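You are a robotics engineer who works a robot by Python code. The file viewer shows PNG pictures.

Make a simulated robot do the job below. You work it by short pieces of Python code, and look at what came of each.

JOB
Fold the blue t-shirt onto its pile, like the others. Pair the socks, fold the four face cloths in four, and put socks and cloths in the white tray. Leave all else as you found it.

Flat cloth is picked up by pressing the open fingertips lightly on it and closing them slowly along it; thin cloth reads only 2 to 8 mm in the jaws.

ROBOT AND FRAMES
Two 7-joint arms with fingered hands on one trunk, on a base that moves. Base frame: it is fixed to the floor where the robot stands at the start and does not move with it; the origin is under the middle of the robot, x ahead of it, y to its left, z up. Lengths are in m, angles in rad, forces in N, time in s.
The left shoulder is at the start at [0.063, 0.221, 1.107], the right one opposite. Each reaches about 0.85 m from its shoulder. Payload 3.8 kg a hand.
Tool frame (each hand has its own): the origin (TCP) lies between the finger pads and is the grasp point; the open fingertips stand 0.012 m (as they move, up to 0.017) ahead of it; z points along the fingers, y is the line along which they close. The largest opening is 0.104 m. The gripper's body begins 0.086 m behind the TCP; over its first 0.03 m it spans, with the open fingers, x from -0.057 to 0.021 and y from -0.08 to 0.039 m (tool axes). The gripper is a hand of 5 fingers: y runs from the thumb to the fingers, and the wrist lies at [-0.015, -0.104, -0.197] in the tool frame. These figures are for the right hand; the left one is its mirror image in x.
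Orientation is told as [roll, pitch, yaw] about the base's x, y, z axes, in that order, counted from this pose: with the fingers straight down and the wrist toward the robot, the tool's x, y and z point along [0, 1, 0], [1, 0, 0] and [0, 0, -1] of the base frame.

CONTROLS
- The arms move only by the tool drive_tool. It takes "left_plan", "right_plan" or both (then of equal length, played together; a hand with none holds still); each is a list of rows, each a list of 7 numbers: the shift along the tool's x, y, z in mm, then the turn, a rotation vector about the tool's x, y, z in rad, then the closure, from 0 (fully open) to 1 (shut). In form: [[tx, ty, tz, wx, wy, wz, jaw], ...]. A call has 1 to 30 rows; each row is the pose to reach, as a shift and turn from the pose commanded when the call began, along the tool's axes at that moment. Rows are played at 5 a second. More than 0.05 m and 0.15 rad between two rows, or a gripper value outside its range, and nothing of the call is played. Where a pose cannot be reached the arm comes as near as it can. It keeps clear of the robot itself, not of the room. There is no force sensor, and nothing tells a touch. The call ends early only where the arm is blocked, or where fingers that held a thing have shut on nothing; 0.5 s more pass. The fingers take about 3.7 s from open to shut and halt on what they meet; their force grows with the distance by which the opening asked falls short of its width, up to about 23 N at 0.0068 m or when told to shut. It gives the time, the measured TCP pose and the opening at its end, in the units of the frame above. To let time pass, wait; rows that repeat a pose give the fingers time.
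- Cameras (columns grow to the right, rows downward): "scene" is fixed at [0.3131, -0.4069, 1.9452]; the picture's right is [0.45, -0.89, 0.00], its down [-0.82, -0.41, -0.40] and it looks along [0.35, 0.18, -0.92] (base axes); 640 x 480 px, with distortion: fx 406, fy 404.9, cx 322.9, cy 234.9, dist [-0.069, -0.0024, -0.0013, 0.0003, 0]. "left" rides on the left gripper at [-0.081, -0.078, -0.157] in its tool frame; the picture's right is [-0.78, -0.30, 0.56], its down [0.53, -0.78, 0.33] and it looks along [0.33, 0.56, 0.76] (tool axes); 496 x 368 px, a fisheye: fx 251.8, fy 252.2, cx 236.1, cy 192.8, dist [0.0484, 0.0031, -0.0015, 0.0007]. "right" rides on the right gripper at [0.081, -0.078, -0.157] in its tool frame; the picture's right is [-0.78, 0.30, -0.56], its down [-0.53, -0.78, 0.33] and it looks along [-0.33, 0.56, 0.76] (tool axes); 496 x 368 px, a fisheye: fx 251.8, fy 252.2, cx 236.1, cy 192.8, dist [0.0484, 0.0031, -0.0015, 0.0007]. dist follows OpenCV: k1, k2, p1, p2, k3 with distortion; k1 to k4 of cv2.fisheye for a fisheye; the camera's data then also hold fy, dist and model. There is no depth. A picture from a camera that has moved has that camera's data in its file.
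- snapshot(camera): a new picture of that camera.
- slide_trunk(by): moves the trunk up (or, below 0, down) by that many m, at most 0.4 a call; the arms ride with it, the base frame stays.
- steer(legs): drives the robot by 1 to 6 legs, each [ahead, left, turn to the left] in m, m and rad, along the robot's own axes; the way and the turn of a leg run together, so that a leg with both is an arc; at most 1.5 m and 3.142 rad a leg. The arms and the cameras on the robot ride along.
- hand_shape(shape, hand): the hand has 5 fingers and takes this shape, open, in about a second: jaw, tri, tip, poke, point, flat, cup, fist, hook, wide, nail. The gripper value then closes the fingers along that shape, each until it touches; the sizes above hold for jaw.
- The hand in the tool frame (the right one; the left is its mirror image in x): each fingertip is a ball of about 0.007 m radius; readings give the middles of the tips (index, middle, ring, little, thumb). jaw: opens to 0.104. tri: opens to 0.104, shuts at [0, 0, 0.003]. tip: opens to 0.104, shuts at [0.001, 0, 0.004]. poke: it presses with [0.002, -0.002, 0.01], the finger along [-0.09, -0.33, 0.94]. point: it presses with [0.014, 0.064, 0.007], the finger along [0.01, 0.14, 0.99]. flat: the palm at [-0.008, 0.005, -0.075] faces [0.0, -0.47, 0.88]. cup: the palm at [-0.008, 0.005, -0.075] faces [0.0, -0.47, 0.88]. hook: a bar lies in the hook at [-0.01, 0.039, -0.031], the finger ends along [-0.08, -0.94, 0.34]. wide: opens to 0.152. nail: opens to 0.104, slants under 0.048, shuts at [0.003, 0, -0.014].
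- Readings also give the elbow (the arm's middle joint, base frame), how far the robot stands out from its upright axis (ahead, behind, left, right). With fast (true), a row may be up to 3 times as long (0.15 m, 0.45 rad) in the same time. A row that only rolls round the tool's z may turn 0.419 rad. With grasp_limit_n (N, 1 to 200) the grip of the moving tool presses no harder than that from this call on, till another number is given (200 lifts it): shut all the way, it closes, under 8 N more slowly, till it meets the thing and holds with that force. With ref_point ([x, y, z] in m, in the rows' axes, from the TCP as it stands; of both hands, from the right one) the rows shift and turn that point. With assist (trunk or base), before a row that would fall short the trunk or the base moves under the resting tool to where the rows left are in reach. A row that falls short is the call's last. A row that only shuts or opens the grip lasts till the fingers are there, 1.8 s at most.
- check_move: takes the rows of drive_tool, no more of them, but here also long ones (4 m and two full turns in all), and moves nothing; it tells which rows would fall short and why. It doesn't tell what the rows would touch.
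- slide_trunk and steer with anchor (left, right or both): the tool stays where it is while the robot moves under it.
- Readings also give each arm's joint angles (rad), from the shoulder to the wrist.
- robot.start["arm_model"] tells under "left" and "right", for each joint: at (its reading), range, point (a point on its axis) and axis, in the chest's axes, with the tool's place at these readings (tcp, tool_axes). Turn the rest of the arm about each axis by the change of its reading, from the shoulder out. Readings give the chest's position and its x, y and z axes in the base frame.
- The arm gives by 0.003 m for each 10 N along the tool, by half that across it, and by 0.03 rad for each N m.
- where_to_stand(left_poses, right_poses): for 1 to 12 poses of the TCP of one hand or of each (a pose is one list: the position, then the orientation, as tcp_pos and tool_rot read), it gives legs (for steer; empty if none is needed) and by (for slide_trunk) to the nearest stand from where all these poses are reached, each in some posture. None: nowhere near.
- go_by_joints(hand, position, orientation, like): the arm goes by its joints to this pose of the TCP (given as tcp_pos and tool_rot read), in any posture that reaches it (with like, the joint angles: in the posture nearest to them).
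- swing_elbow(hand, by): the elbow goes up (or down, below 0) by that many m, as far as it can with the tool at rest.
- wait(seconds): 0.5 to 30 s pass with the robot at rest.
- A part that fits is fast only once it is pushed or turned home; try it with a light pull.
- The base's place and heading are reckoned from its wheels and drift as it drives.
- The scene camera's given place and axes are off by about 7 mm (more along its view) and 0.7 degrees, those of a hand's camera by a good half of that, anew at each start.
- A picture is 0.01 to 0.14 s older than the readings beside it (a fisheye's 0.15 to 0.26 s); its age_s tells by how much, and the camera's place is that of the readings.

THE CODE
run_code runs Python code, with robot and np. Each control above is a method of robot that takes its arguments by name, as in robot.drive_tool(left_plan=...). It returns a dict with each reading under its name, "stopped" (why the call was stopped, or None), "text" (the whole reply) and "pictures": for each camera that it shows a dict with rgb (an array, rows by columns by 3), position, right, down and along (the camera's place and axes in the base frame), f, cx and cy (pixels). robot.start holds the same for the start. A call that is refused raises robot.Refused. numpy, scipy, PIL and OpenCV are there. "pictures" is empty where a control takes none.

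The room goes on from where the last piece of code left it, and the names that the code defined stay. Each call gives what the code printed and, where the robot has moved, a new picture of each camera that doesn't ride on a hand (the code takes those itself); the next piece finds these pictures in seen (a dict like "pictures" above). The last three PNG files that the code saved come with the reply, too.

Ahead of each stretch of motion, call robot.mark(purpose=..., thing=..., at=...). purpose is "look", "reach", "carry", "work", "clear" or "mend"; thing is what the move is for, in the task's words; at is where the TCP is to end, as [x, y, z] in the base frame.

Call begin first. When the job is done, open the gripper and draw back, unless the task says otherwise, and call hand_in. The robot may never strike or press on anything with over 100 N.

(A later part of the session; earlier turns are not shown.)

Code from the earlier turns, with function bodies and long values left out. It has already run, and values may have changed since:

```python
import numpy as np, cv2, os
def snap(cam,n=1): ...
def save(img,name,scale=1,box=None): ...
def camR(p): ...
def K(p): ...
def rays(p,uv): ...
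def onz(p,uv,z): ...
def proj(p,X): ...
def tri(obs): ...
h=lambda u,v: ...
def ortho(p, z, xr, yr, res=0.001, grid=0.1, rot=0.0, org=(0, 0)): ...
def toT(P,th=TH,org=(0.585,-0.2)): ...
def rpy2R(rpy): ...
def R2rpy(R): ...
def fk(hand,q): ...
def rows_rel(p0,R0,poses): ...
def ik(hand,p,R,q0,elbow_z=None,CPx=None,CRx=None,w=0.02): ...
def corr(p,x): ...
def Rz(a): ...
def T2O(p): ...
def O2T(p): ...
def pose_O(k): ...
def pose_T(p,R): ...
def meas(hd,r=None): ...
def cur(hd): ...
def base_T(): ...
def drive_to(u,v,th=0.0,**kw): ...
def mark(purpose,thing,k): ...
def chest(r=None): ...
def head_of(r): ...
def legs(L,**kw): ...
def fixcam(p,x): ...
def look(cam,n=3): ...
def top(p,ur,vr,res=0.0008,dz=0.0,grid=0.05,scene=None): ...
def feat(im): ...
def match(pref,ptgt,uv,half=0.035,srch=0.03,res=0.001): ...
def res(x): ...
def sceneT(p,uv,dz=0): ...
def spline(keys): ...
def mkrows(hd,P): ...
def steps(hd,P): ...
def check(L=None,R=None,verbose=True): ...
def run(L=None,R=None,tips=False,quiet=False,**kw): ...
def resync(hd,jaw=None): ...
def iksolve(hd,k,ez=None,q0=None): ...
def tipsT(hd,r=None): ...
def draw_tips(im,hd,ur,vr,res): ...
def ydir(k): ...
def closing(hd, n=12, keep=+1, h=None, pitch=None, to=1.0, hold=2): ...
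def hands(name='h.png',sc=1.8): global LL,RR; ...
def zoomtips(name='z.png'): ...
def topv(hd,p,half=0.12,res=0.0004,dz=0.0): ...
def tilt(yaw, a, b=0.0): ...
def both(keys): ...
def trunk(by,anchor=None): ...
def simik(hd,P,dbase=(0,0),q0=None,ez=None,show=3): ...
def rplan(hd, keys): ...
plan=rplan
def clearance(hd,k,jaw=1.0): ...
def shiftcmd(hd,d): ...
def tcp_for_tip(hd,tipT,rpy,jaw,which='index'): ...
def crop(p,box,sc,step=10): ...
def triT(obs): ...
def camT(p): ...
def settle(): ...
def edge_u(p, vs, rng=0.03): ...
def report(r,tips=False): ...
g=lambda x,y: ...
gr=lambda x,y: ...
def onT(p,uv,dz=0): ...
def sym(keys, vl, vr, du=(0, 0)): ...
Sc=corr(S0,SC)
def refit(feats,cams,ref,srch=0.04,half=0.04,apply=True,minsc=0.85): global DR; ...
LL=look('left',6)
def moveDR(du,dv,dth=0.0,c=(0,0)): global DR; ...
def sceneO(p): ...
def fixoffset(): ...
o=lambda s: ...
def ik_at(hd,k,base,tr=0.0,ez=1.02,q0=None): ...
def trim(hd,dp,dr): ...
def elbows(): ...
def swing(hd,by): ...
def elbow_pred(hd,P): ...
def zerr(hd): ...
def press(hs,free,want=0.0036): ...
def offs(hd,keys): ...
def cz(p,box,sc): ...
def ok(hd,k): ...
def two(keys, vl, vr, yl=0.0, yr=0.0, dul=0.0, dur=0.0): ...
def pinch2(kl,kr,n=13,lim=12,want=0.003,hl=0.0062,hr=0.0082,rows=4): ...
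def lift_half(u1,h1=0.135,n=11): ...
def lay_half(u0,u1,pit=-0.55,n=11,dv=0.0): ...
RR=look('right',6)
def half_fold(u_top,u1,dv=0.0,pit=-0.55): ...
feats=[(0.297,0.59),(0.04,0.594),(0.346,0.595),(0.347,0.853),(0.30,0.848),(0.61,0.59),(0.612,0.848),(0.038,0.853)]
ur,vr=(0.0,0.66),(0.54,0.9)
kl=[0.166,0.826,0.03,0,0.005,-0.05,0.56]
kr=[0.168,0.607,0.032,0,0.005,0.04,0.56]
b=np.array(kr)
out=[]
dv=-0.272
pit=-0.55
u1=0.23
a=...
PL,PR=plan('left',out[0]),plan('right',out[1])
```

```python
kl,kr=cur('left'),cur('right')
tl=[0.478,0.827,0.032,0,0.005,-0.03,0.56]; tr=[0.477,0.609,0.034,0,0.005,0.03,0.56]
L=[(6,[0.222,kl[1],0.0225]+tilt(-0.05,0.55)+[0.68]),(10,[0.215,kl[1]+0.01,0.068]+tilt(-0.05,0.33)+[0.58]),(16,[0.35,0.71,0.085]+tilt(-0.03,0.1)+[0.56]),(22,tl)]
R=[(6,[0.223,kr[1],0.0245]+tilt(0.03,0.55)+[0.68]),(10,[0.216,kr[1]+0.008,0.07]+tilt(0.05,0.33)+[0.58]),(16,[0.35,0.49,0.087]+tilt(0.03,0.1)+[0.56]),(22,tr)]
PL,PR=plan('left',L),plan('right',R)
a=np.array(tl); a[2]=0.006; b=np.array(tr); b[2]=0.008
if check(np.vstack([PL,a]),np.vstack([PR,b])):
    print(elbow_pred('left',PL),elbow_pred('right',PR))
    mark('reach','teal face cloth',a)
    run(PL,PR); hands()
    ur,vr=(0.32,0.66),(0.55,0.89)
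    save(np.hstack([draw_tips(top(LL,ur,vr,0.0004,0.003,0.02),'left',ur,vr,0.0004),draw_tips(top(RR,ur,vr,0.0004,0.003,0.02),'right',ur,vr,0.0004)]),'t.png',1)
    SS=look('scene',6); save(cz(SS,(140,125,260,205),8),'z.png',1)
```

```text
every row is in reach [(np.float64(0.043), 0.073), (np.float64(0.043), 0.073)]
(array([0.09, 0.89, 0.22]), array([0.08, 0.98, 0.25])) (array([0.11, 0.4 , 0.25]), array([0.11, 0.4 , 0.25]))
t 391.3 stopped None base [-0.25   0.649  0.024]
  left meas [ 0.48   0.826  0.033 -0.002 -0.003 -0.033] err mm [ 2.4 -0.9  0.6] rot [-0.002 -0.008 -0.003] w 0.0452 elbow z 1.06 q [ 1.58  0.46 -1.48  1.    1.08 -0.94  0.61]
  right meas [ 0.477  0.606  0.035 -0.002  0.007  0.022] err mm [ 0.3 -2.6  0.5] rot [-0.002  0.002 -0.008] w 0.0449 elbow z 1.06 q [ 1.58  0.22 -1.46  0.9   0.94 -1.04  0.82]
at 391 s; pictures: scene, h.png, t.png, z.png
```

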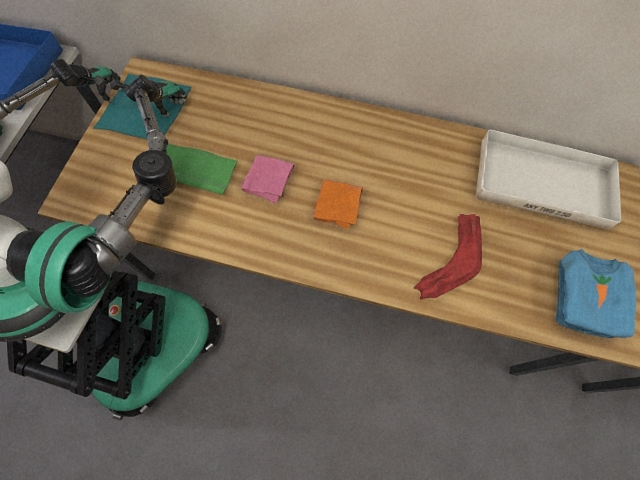

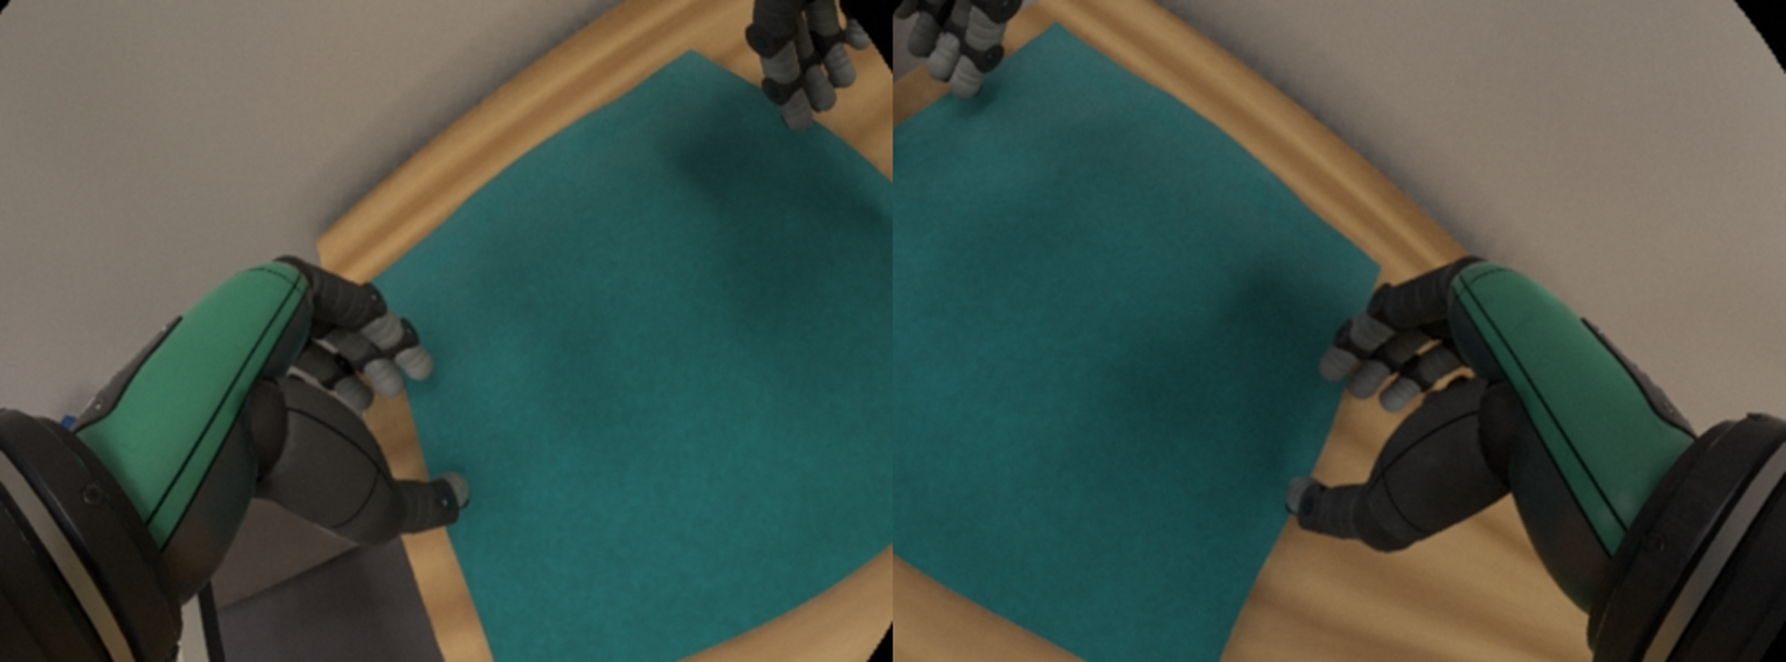

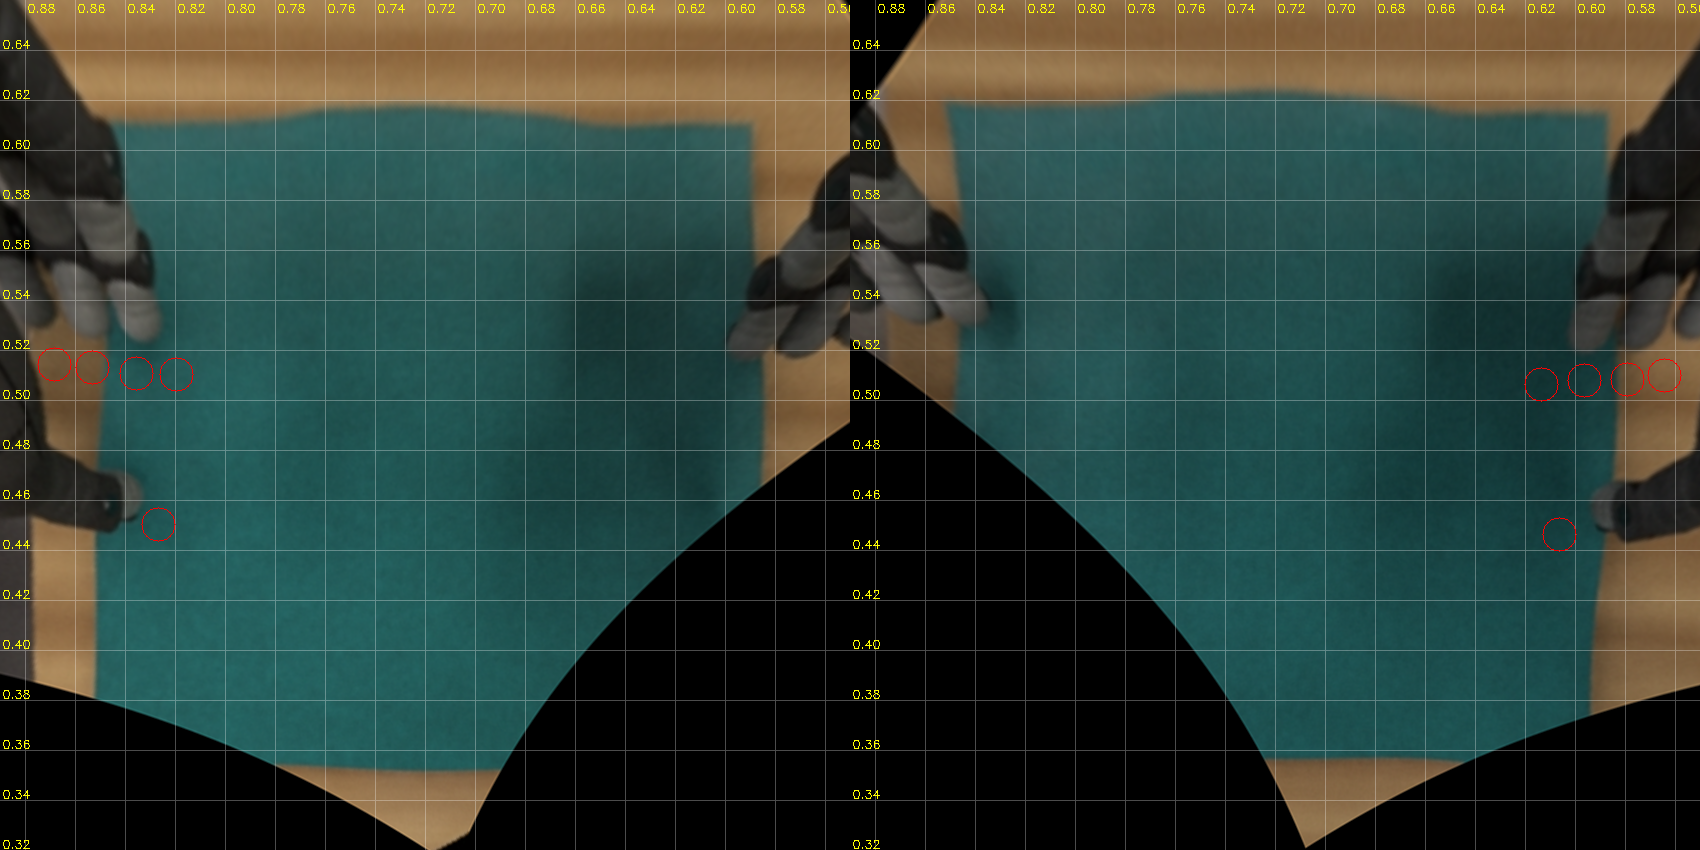

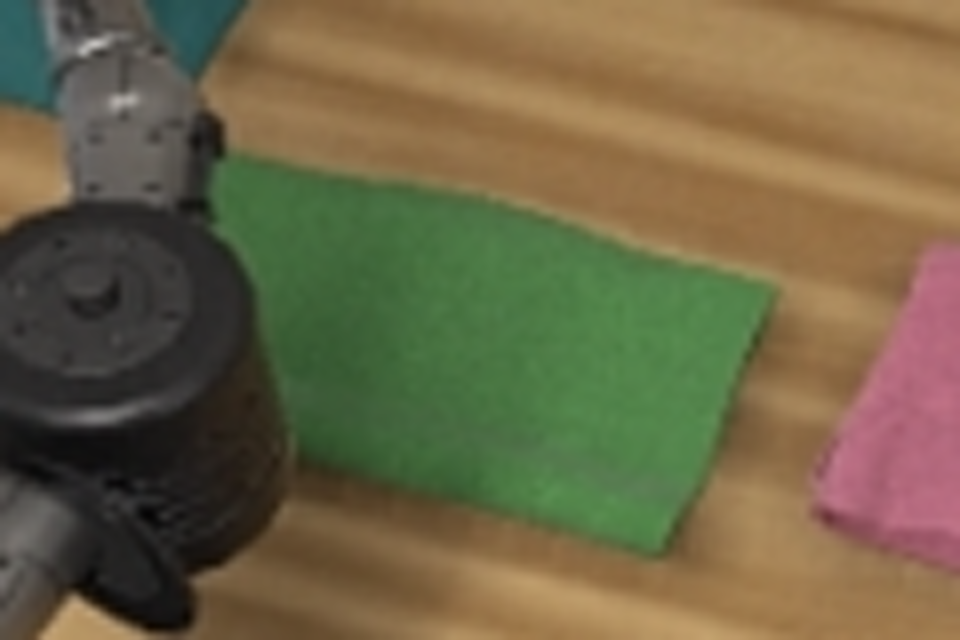

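```python
pinch2([0.477,0.828,0,0,0.008,-0.03,0.56],[0.481,0.610,0,0,0.005,0.03,0.56],hl=0.0052,hr=0.0098,rows=3)
hands()
```

```text
{'left': (array([0.479, 0.827, 0.008]), np.float64(0.0025)), 'right': (array([0.482, 0.607, 0.014]), np.float64(0.0041))}
pressed {'left': (np.float64(0.0083), np.float64(0.0025)), 'right': (np.float64(0.0144), np.float64(0.0041))}
t 396.6 stopped None base [-0.25   0.649  0.024]
  left meas [ 0.479  0.827  0.008 -0.004  0.    -0.032] err mm [ 2.2 -1.3  2.8] rot [-0.004 -0.008 -0.002] w 0.0156 elbow z 1.05 q [ 1.54  0.45 -1.48  0.97  1.06 -0.9   0.61]
    tips [[-0.0059, 0.0128, 0.0035], [0.0109, 0.0148, 0.0034], [0.0271, 0.0106, 0.0007], [0.0422, 0.013, -0.0123], [-0.0013, -0.0046, -0.0006]]
  right meas [ 0.482  0.607  0.014 -0.    -0.002  0.023] err mm [ 1.  -3.1  4.1] rot [ 0.    -0.007 -0.007] w 0.0108 elbow z 1.05 q [ 1.55  0.18 -1.46  0.83  0.92 -0.99  0.8 ]
    tips [[0.0054, 0.012, 0.004], [-0.01, 0.012, 0.003], [-0.027, 0.0081, 0.0003], [-0.0419, 0.0101, -0.0117], [0.0018, -0.0052, 0.0006]]
at 397 s; pictures: scene, h.png
```

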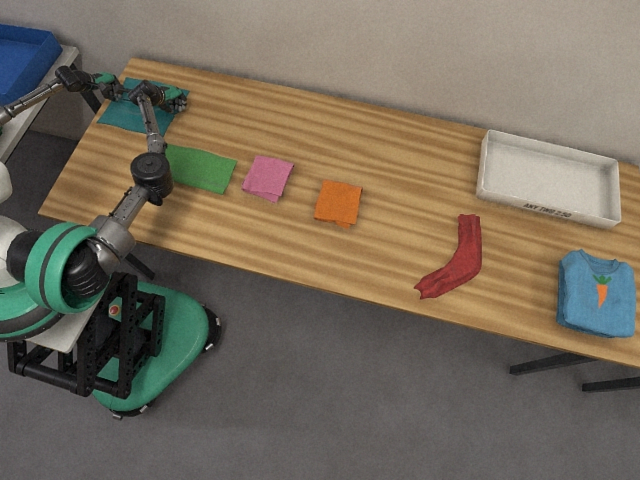

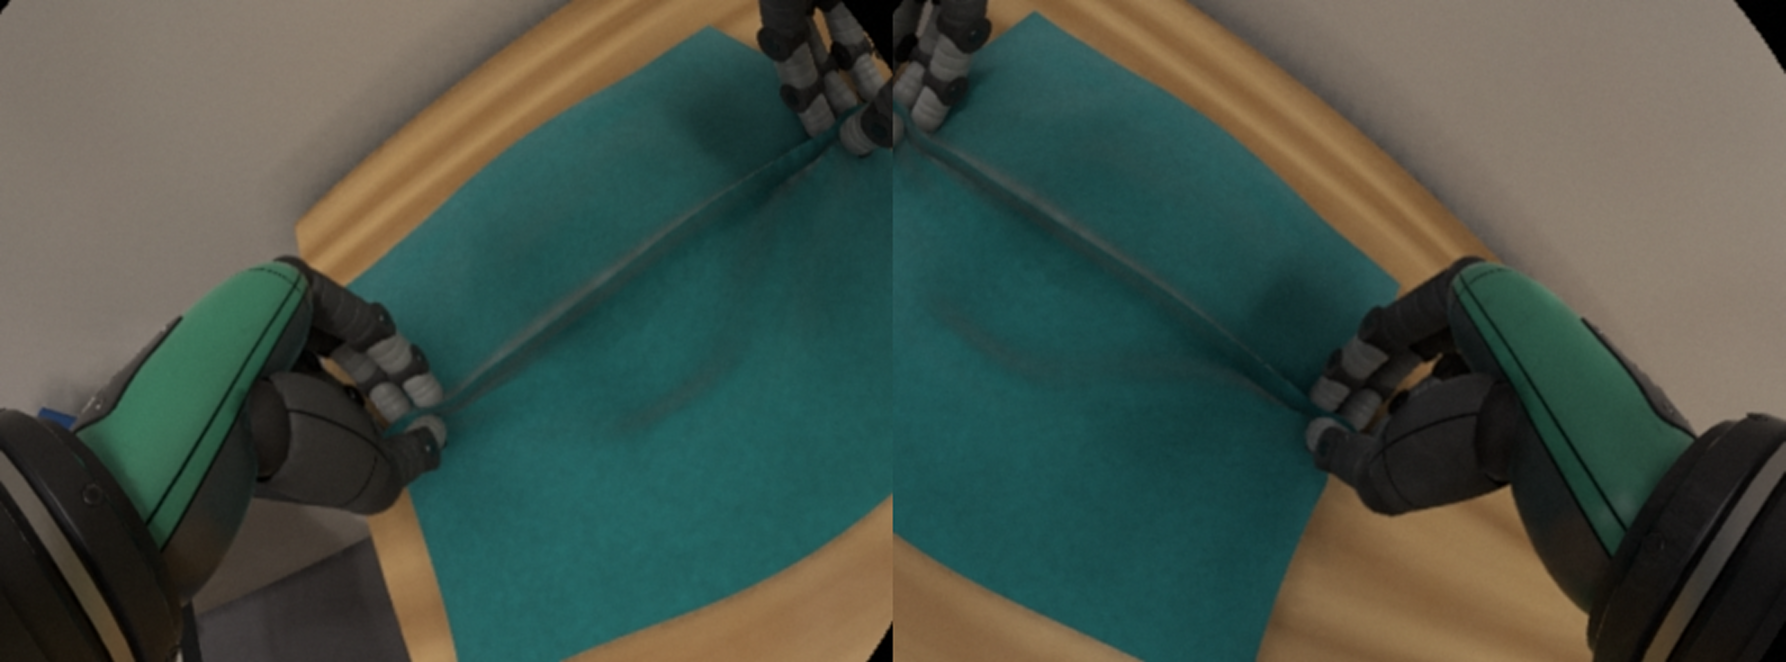

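```python
PL,PR=half_fold(0.40,0.225,dv=0.008)
if check(PL,PR):
    print(elbow_pred('left',PL),elbow_pred('right',PR))
    mark('work','teal face cloth',PL[-1])
    run(PL,PR); hands(); SS=look('scene',6)
    save(top(SS,(0.14,0.42),(0.28,0.9),0.0005,0.006,0.02),'t.png',1)
```

```text
every row is in reach [(np.float64(0.023), 0.045), (np.float64(0.023), 0.045)]
(array([-0.1 ,  1.14,  0.23]), array([-0.1 ,  1.14,  0.23])) (array([0.05, 0.28, 0.2 ]), array([0.05, 0.28, 0.2 ]))
t 402.1 stopped None base [-0.25   0.649  0.024]
  left meas [ 0.227  0.835  0.013  0.016 -0.555 -0.032] err mm [ 2.1 -1.5 -0.5] rot [-0.002 -0.005  0.002] w 0.0145 elbow z 1.04 q [ 1.21  1.22 -1.69  2.38 -0.32 -1.14  1.71]
  right meas [ 0.226  0.616  0.016 -0.019 -0.548  0.032] err mm [ 0.9 -1.8  0.6] rot [-0.001  0.002 -0.004] w 0.0077 elbow z 1.01 q [ 1.39  0.65 -1.85  2.24 -0.15 -1.61  1.77]
at 402 s; pictures: scene, h.png, t.png
```

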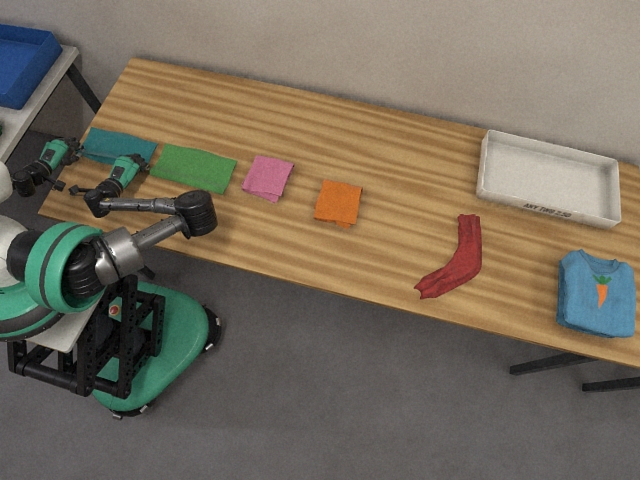

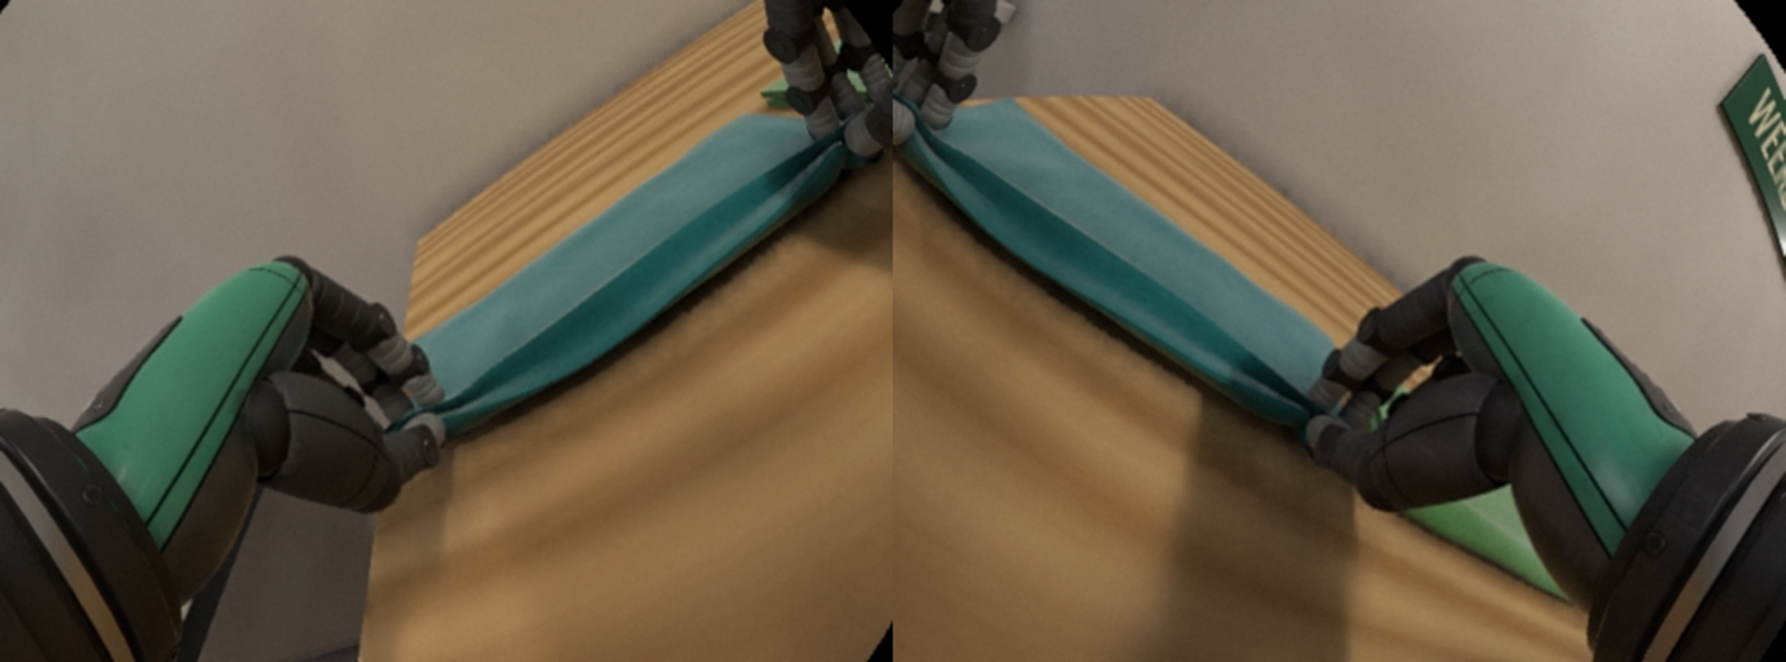

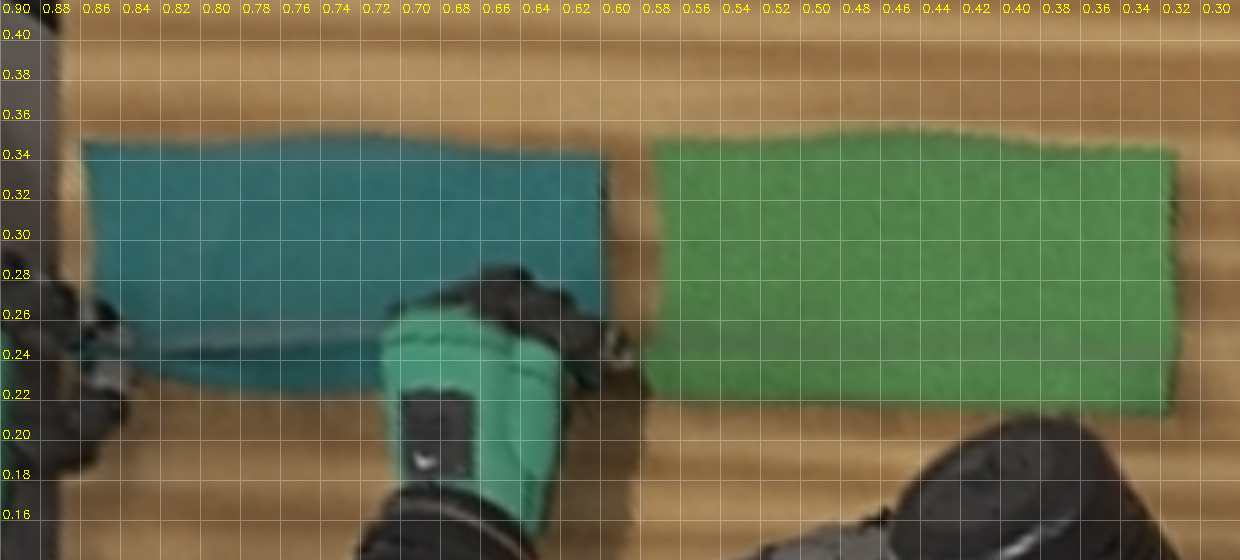

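```python
kl,kr=cur('left'),cur('right')
L=[(6,[0.217,kl[1],0.0225]+tilt(-0.03,0.55)+[0.68]),(10,[0.21,kl[1],0.066]+tilt(-0.25,0.3)+[0.55]),(16,[0.25,0.77,0.075]+tilt(-1.0,0.1)+[0.46]),(22,[0.278,0.728,0.04,0,0.005,-1.57,0.46])]
R=[(6,[0.218,kr[1],0.0245]+tilt(0.05,0.55)+[0.68]),(10,[0.212,kr[1]-0.005,0.068]+tilt(0.25,0.3)+[0.55]),(16,[0.25,0.50,0.078]+tilt(1.0,0.1)+[0.46]),(22,[0.28,0.445,0.042,0,0.005,1.57,0.46])]
PL,PR=plan('left',L),plan('right',R)
a=PL[-1].copy(); a[2]=0.008; b=PR[-1].copy(); b[2]=0.01
if check(np.vstack([PL,a]),np.vstack([PR,b])):
    print(elbow_pred('left',PL),elbow_pred('right',PR))
    mark('reach','green and teal face cloths',PR[-1])
    run(PL,PR); hands(); SS=look('scene',6)
    ur,vr=(0.17,0.40),(0.28,0.89)
    save(np.vstack([draw_tips(top(LL,ur,vr,0.0005,0.005,0.02),'left',ur,vr,0.0005),draw_tips(top(RR,ur,vr,0.0005,0.005,0.02),'right',ur,vr,0.0005),top(SS,ur,vr,0.0005,0.005,0.02)]),'t.png',1)
```

```text
every row is in reach [(np.float64(0.032), 0.141), (np.float64(0.032), 0.142)]
(array([-0.09,  1.14,  0.23]), array([0.04, 1.04, 0.25])) (array([0.05, 0.28, 0.2 ]), array([-0.  ,  0.2 ,  0.27]))
t 407.1 stopped None base [-0.25   0.649  0.024]
  left meas [ 0.281  0.727  0.039  0.007  0.009 -1.565] err mm [ 2.7 -1.  -0.6] rot [ 0.004 -0.007  0.005] w 0.055 elbow z 1.07 q [ 1.58  0.7  -1.52  1.52  1.93 -1.07 -0.92]
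  right meas [0.28  0.443 0.042 0.    0.005 1.563] err mm [-0.3 -2.   0.3] rot [-0.     0.    -0.007] w 0.0551 elbow z 1.09 q [ 1.68  1.02 -1.64  1.53  2.13 -1.14 -1.2 ]
at 407 s; pictures: scene, h.png, t.png
```

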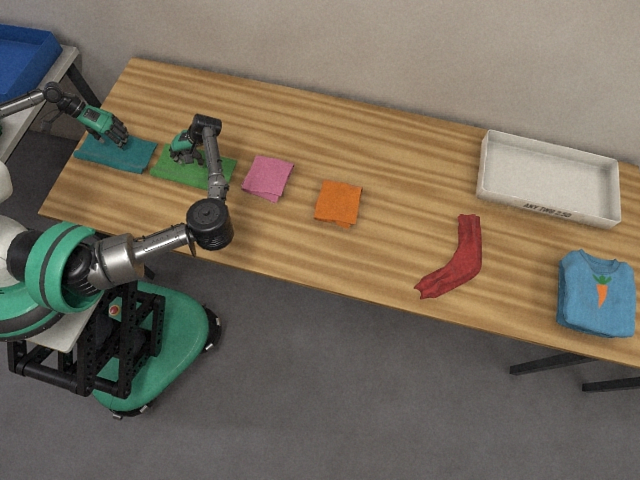

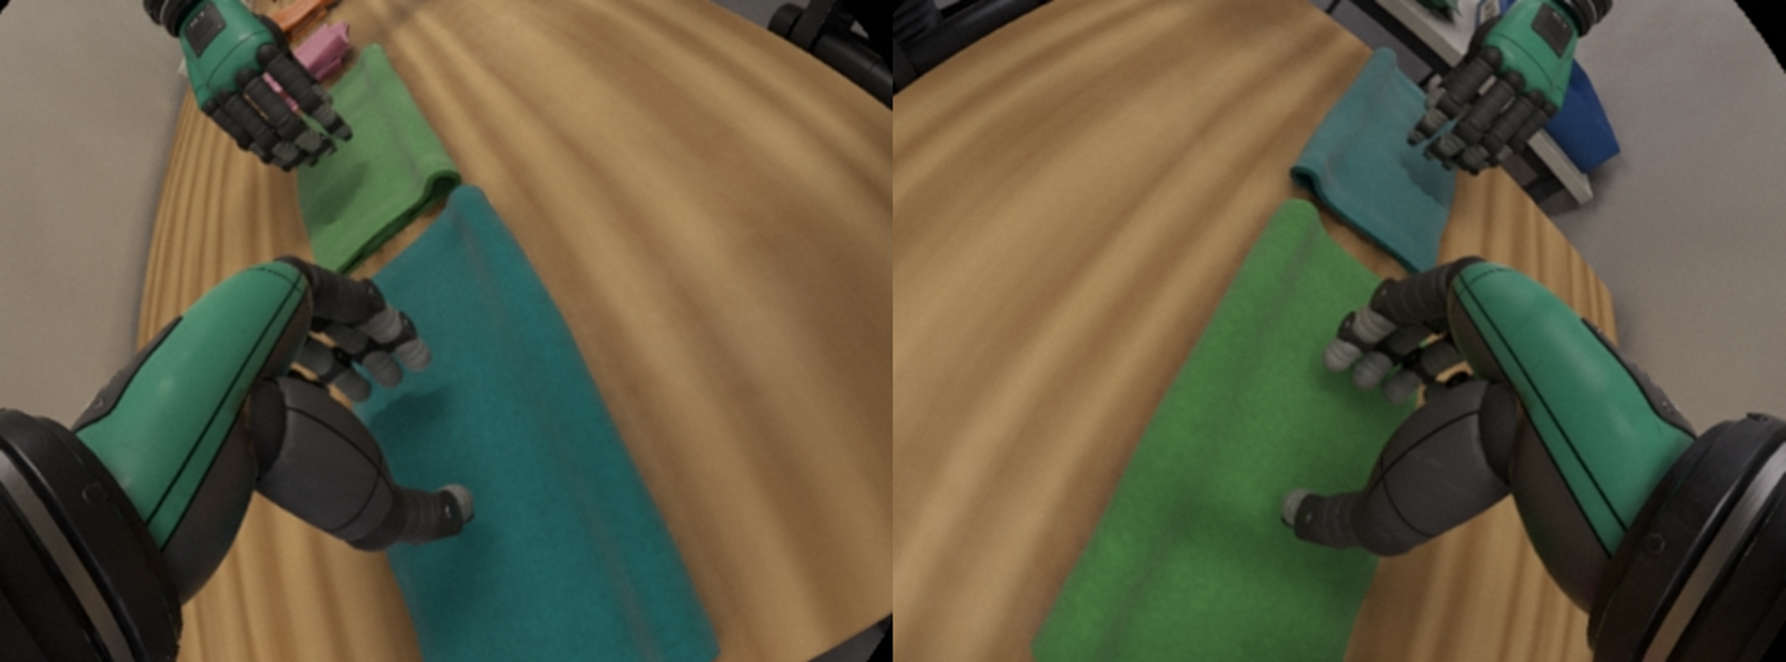

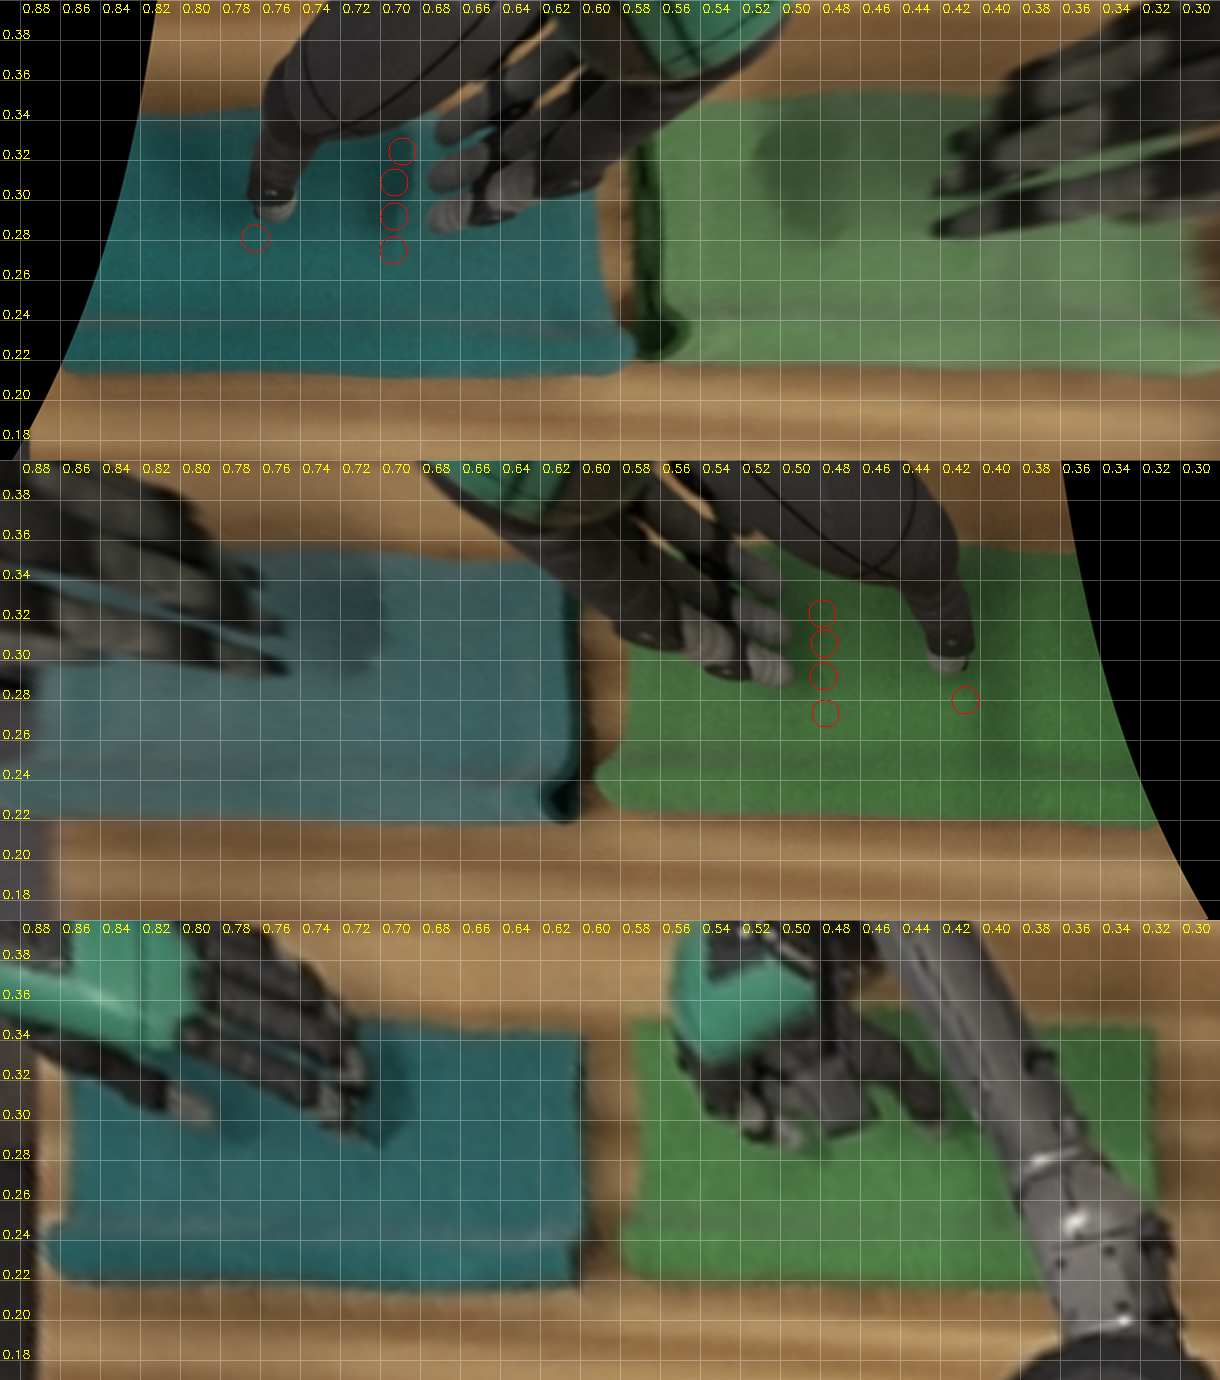

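```python
pinch2([0.276,0.728,0,0,0.003,-1.57,0.46],[0.282,0.445,0,0,0.005,1.57,0.46],n=15,lim=14,want=0.0038,hl=0.0075,hr=0.0112,rows=4)
hands()
```

```text
{'left': (array([0.278, 0.727, 0.011]), np.float64(0.0038)), 'right': (array([0.282, 0.444, 0.015]), np.float64(0.0034))}
pressed {'left': (np.float64(0.0107), np.float64(0.0038)), 'right': (np.float64(0.0149), np.float64(0.0034))}
t 413.5 stopped None base [-0.25   0.649  0.024]
  left meas [ 0.279  0.726  0.01   0.009  0.    -1.568] err mm [ 2.8 -1.8  2.9] rot [-0.003 -0.009  0.002] w 0.0147 elbow z 1.05 q [ 1.52  0.7  -1.52  1.5   1.91 -1.03 -0.96]
    tips [[-0.0057, 0.0137, 0.003], [0.0107, 0.013, 0.0034], [0.0277, 0.0103, 0.0007], [0.0418, 0.0108, -0.0121], [-0.0008, -0.0078, 0.0013]]
  right meas [ 0.282  0.444  0.015 -0.003  0.002  1.563] err mm [ 0.1 -1.1  3.6] rot [ 0.003 -0.003 -0.007] w 0.0154 elbow z 1.08 q [ 1.62  1.   -1.64  1.5   2.12 -1.1  -1.24]
    tips [[0.0058, 0.0141, 0.004], [-0.0113, 0.0142, 0.0027], [-0.0276, 0.0111, 0.0006], [-0.0435, 0.0126, -0.0122], [0.0016, -0.0091, 0.0014]]
at 413 s; pictures: scene, h.png
```

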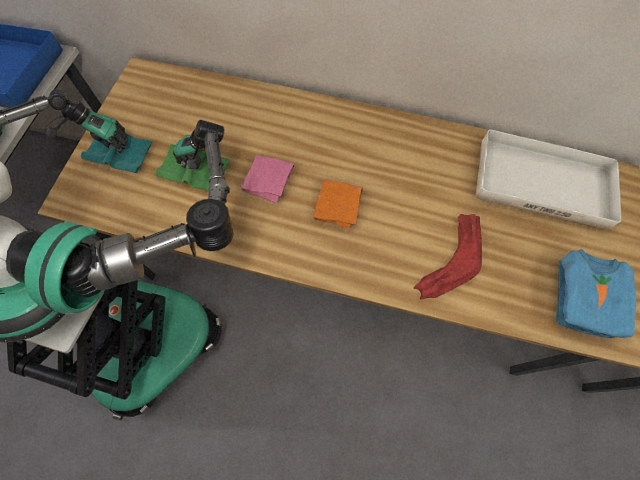

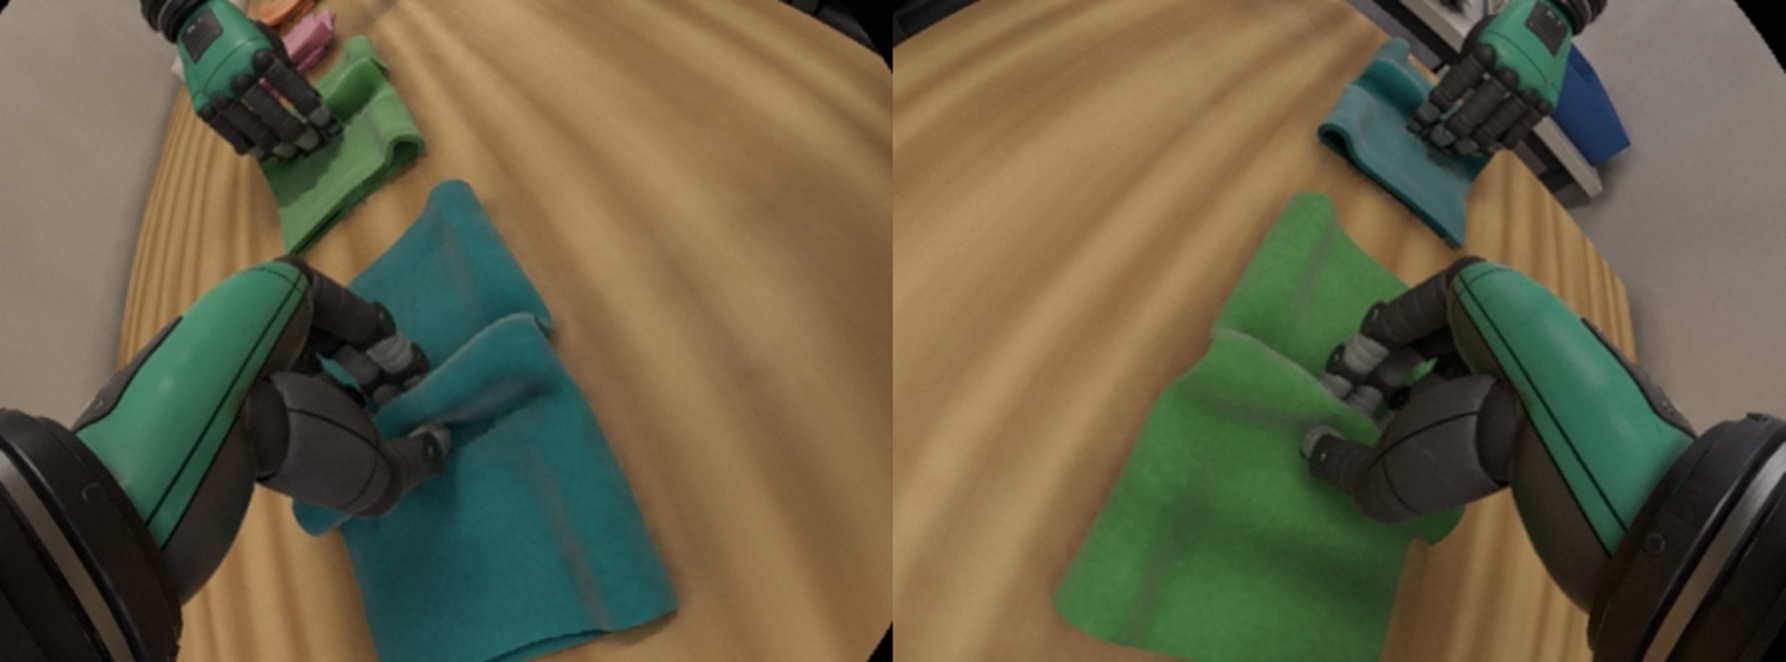

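```python
SS=look('scene',8)
ur,vr=(0.0,0.72),(-1.0,-0.28)
save(np.hstack([top(SS,ur,vr,0.0008,0.003,0.05),top(SS,ur,vr,0.0008,0.062,0.05)]),'t.png',1)
save(cz(SS,(465,120,635,240),7),'z.png',1)
for D in (0.2,0.18):
  for u,p in ((0.56,0.0),(0.57,0.0),(0.56,0.15),(0.56,0.3)):
    print(D,u,p,ik_at('right',[u,-0.81,0.02,0,p,0,1],[-D,-0.69,0],0.0,1.05,np.array([1.55,0.18,-1.46,0.83,0.92,-0.99,0.8])))
```

```text
0.2 0.56 0.0 (array([ 1.54,  0.21, -1.33,  0.69,  0.96, -0.95,  0.57]), np.float64(0.0), np.float64(0.0), array([ 0.15, -0.94,  0.24]))
0.2 0.57 0.0 (array([ 1.53,  0.12, -1.22,  0.53,  0.9 , -0.94,  0.47]), np.float64(0.0), np.float64(0.0), array([ 0.15, -0.92,  0.24]))
0.2 0.56 0.15 (array([ 1.52, -0.13, -0.03,  0.23, -0.08, -1.05,  0.16]), np.float64(0.005), np.float64(0.024), array([ 0.15, -0.87,  0.26]))
0.2 0.56 0.3 (array([ 1.56, -0.09, -0.43,  0.2 ,  0.33, -1.12,  0.19]), np.float64(0.019), np.float64(0.101), array([ 0.15, -0.87,  0.27]))
0.18 0.56 0.0 (array([ 1.54,  0.32, -1.4 ,  0.9 ,  0.95, -0.99,  0.7 ]), np.float64(0.0), np.float64(0.0), array([ 0.16, -0.98,  0.24]))
0.18 0.57 0.0 (array([ 1.54,  0.27, -1.38,  0.8 ,  0.96, -0.97,  0.64]), np.float64(0.0), np.float64(0.0), array([ 0.17, -0.96,  0.24]))
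0.18 0.56 0.15 (array([ 1.52,  0.12, -1.12,  0.55,  0.89, -1.12,  0.42]), np.float64(0.0), np.float64(0.0), array([ 0.17, -0.92,  0.24]))
0.18 0.56 0.3 (array([ 1.54, -0.13, -0.02,  0.22, -0.06, -1.18,  0.15]), np.float64(0.01), np.float64(0.052), array([ 0.17, -0.87,  0.27]))
at 413 s; pictures: t.png, z.png
```

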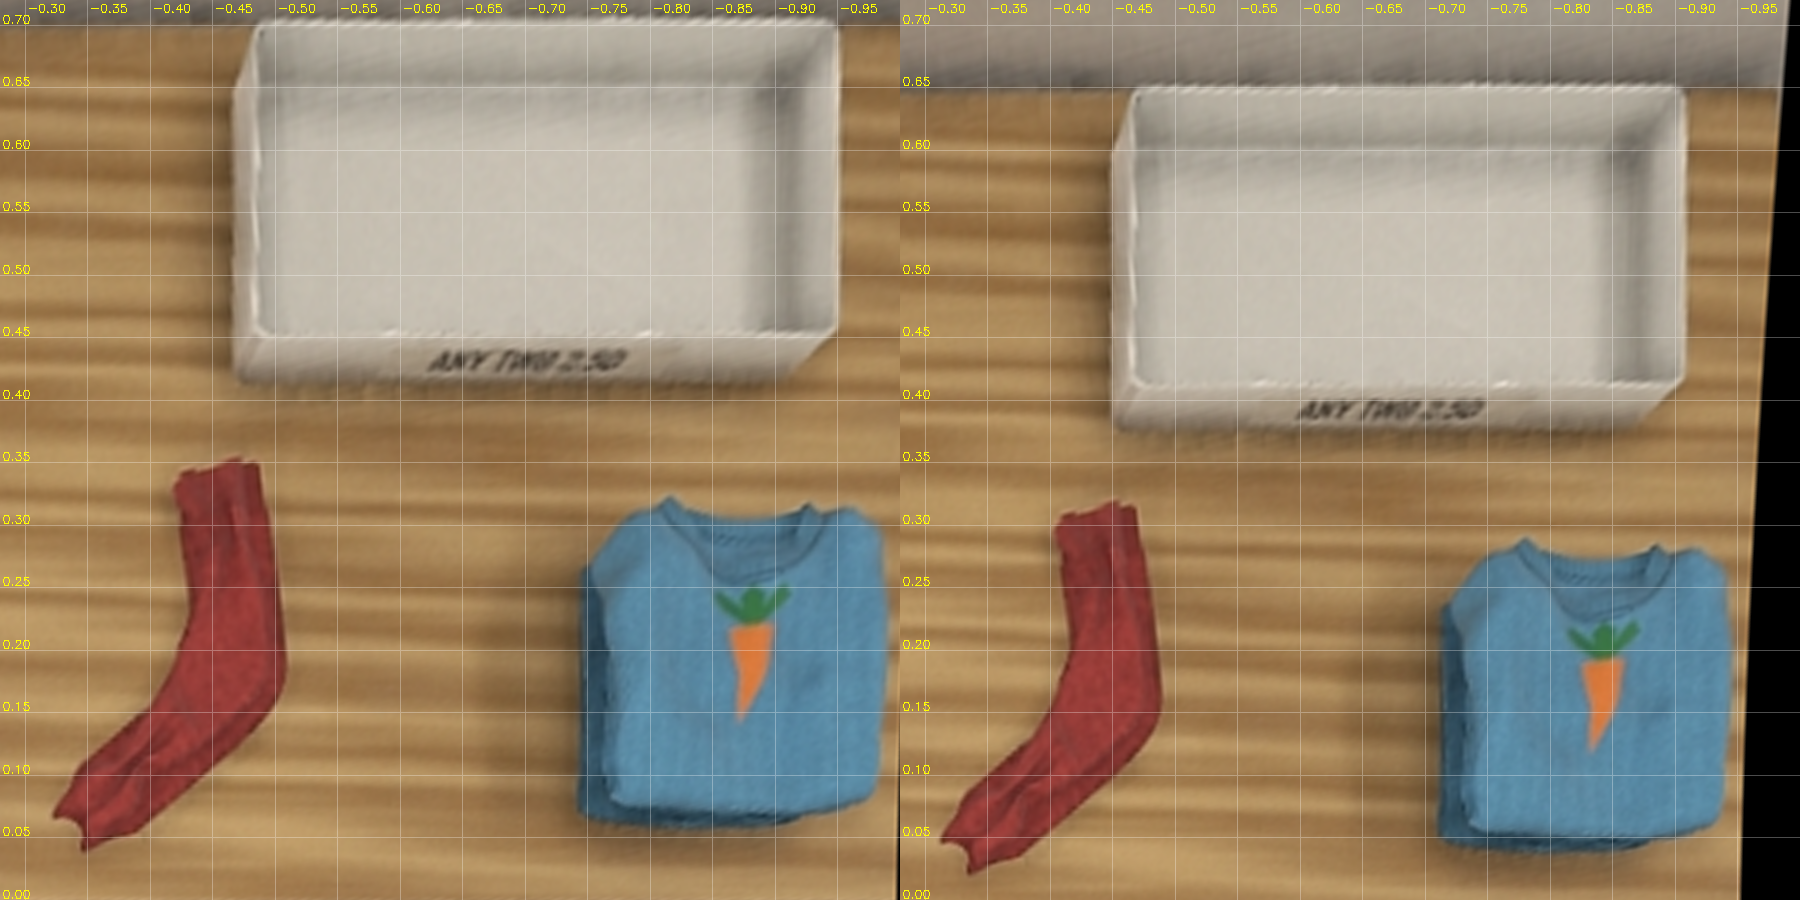

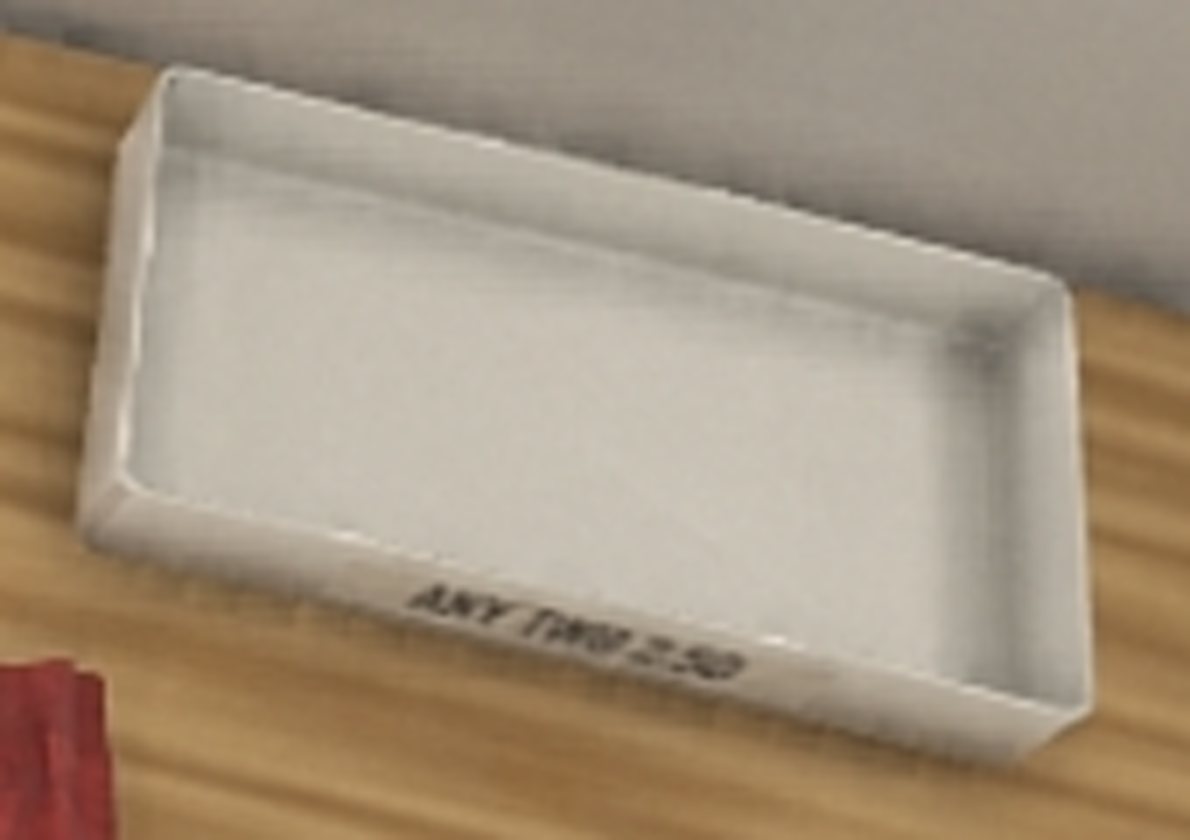

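```python
kl,kr=cur('left'),cur('right'); a=kl.copy(); a[2]+=0.008; b=kr.copy(); b[2]+=0.008
PL=plan('left',[(2,a),(9,[0.28,0.735,0.12,0,0,-1.5,1]),(16,[0.30,0.77,0.19]+tilt(-0.75,0.0)+[1]),(24,[0.325,0.796,0.23]+tilt(0.024,0.0)+[1])])
PR=plan('right',[(2,b),(9,[0.285,0.452,0.123,0,0,1.5,1]),(16,[0.305,0.495,0.19]+tilt(0.77,0.0)+[1]),(24,[0.332,0.53,0.23]+tilt(0.024,0.0)+[1])])
if check(PL,PR):
    print(elbow_pred('left',PL),elbow_pred('right',PR))
    mark('work','green and teal face cloths',PR[-1])
    run(PL,PR); hands()
```

```text
every row is in reach [(np.float64(0.018), 0.136), (np.float64(0.018), 0.133)]
(array([0.04, 1.04, 0.25]), array([0.02, 1.06, 0.37])) (array([0.  , 0.2 , 0.27]), array([0.03, 0.25, 0.39]))
t 418.8 stopped None base [-0.25   0.649  0.024]
  left meas [ 0.326  0.795  0.23  -0.002 -0.005  0.027] err mm [ 1.3 -1.1 -0.1] rot [-0.002 -0.005  0.003] w 0.0118 elbow z 1.18 q [ 2.1   0.79 -1.63  1.79  1.29 -1.35  1.04]
  right meas [0.332 0.528 0.231 0.001 0.    0.02 ] err mm [-0.4 -1.8  0.5] rot [ 0.001  0.    -0.004] w 0.0125 elbow z 1.21 q [ 2.22  0.77 -1.78  1.78  1.36 -1.27  1.06]
at 419 s; pictures: scene, h.png
```

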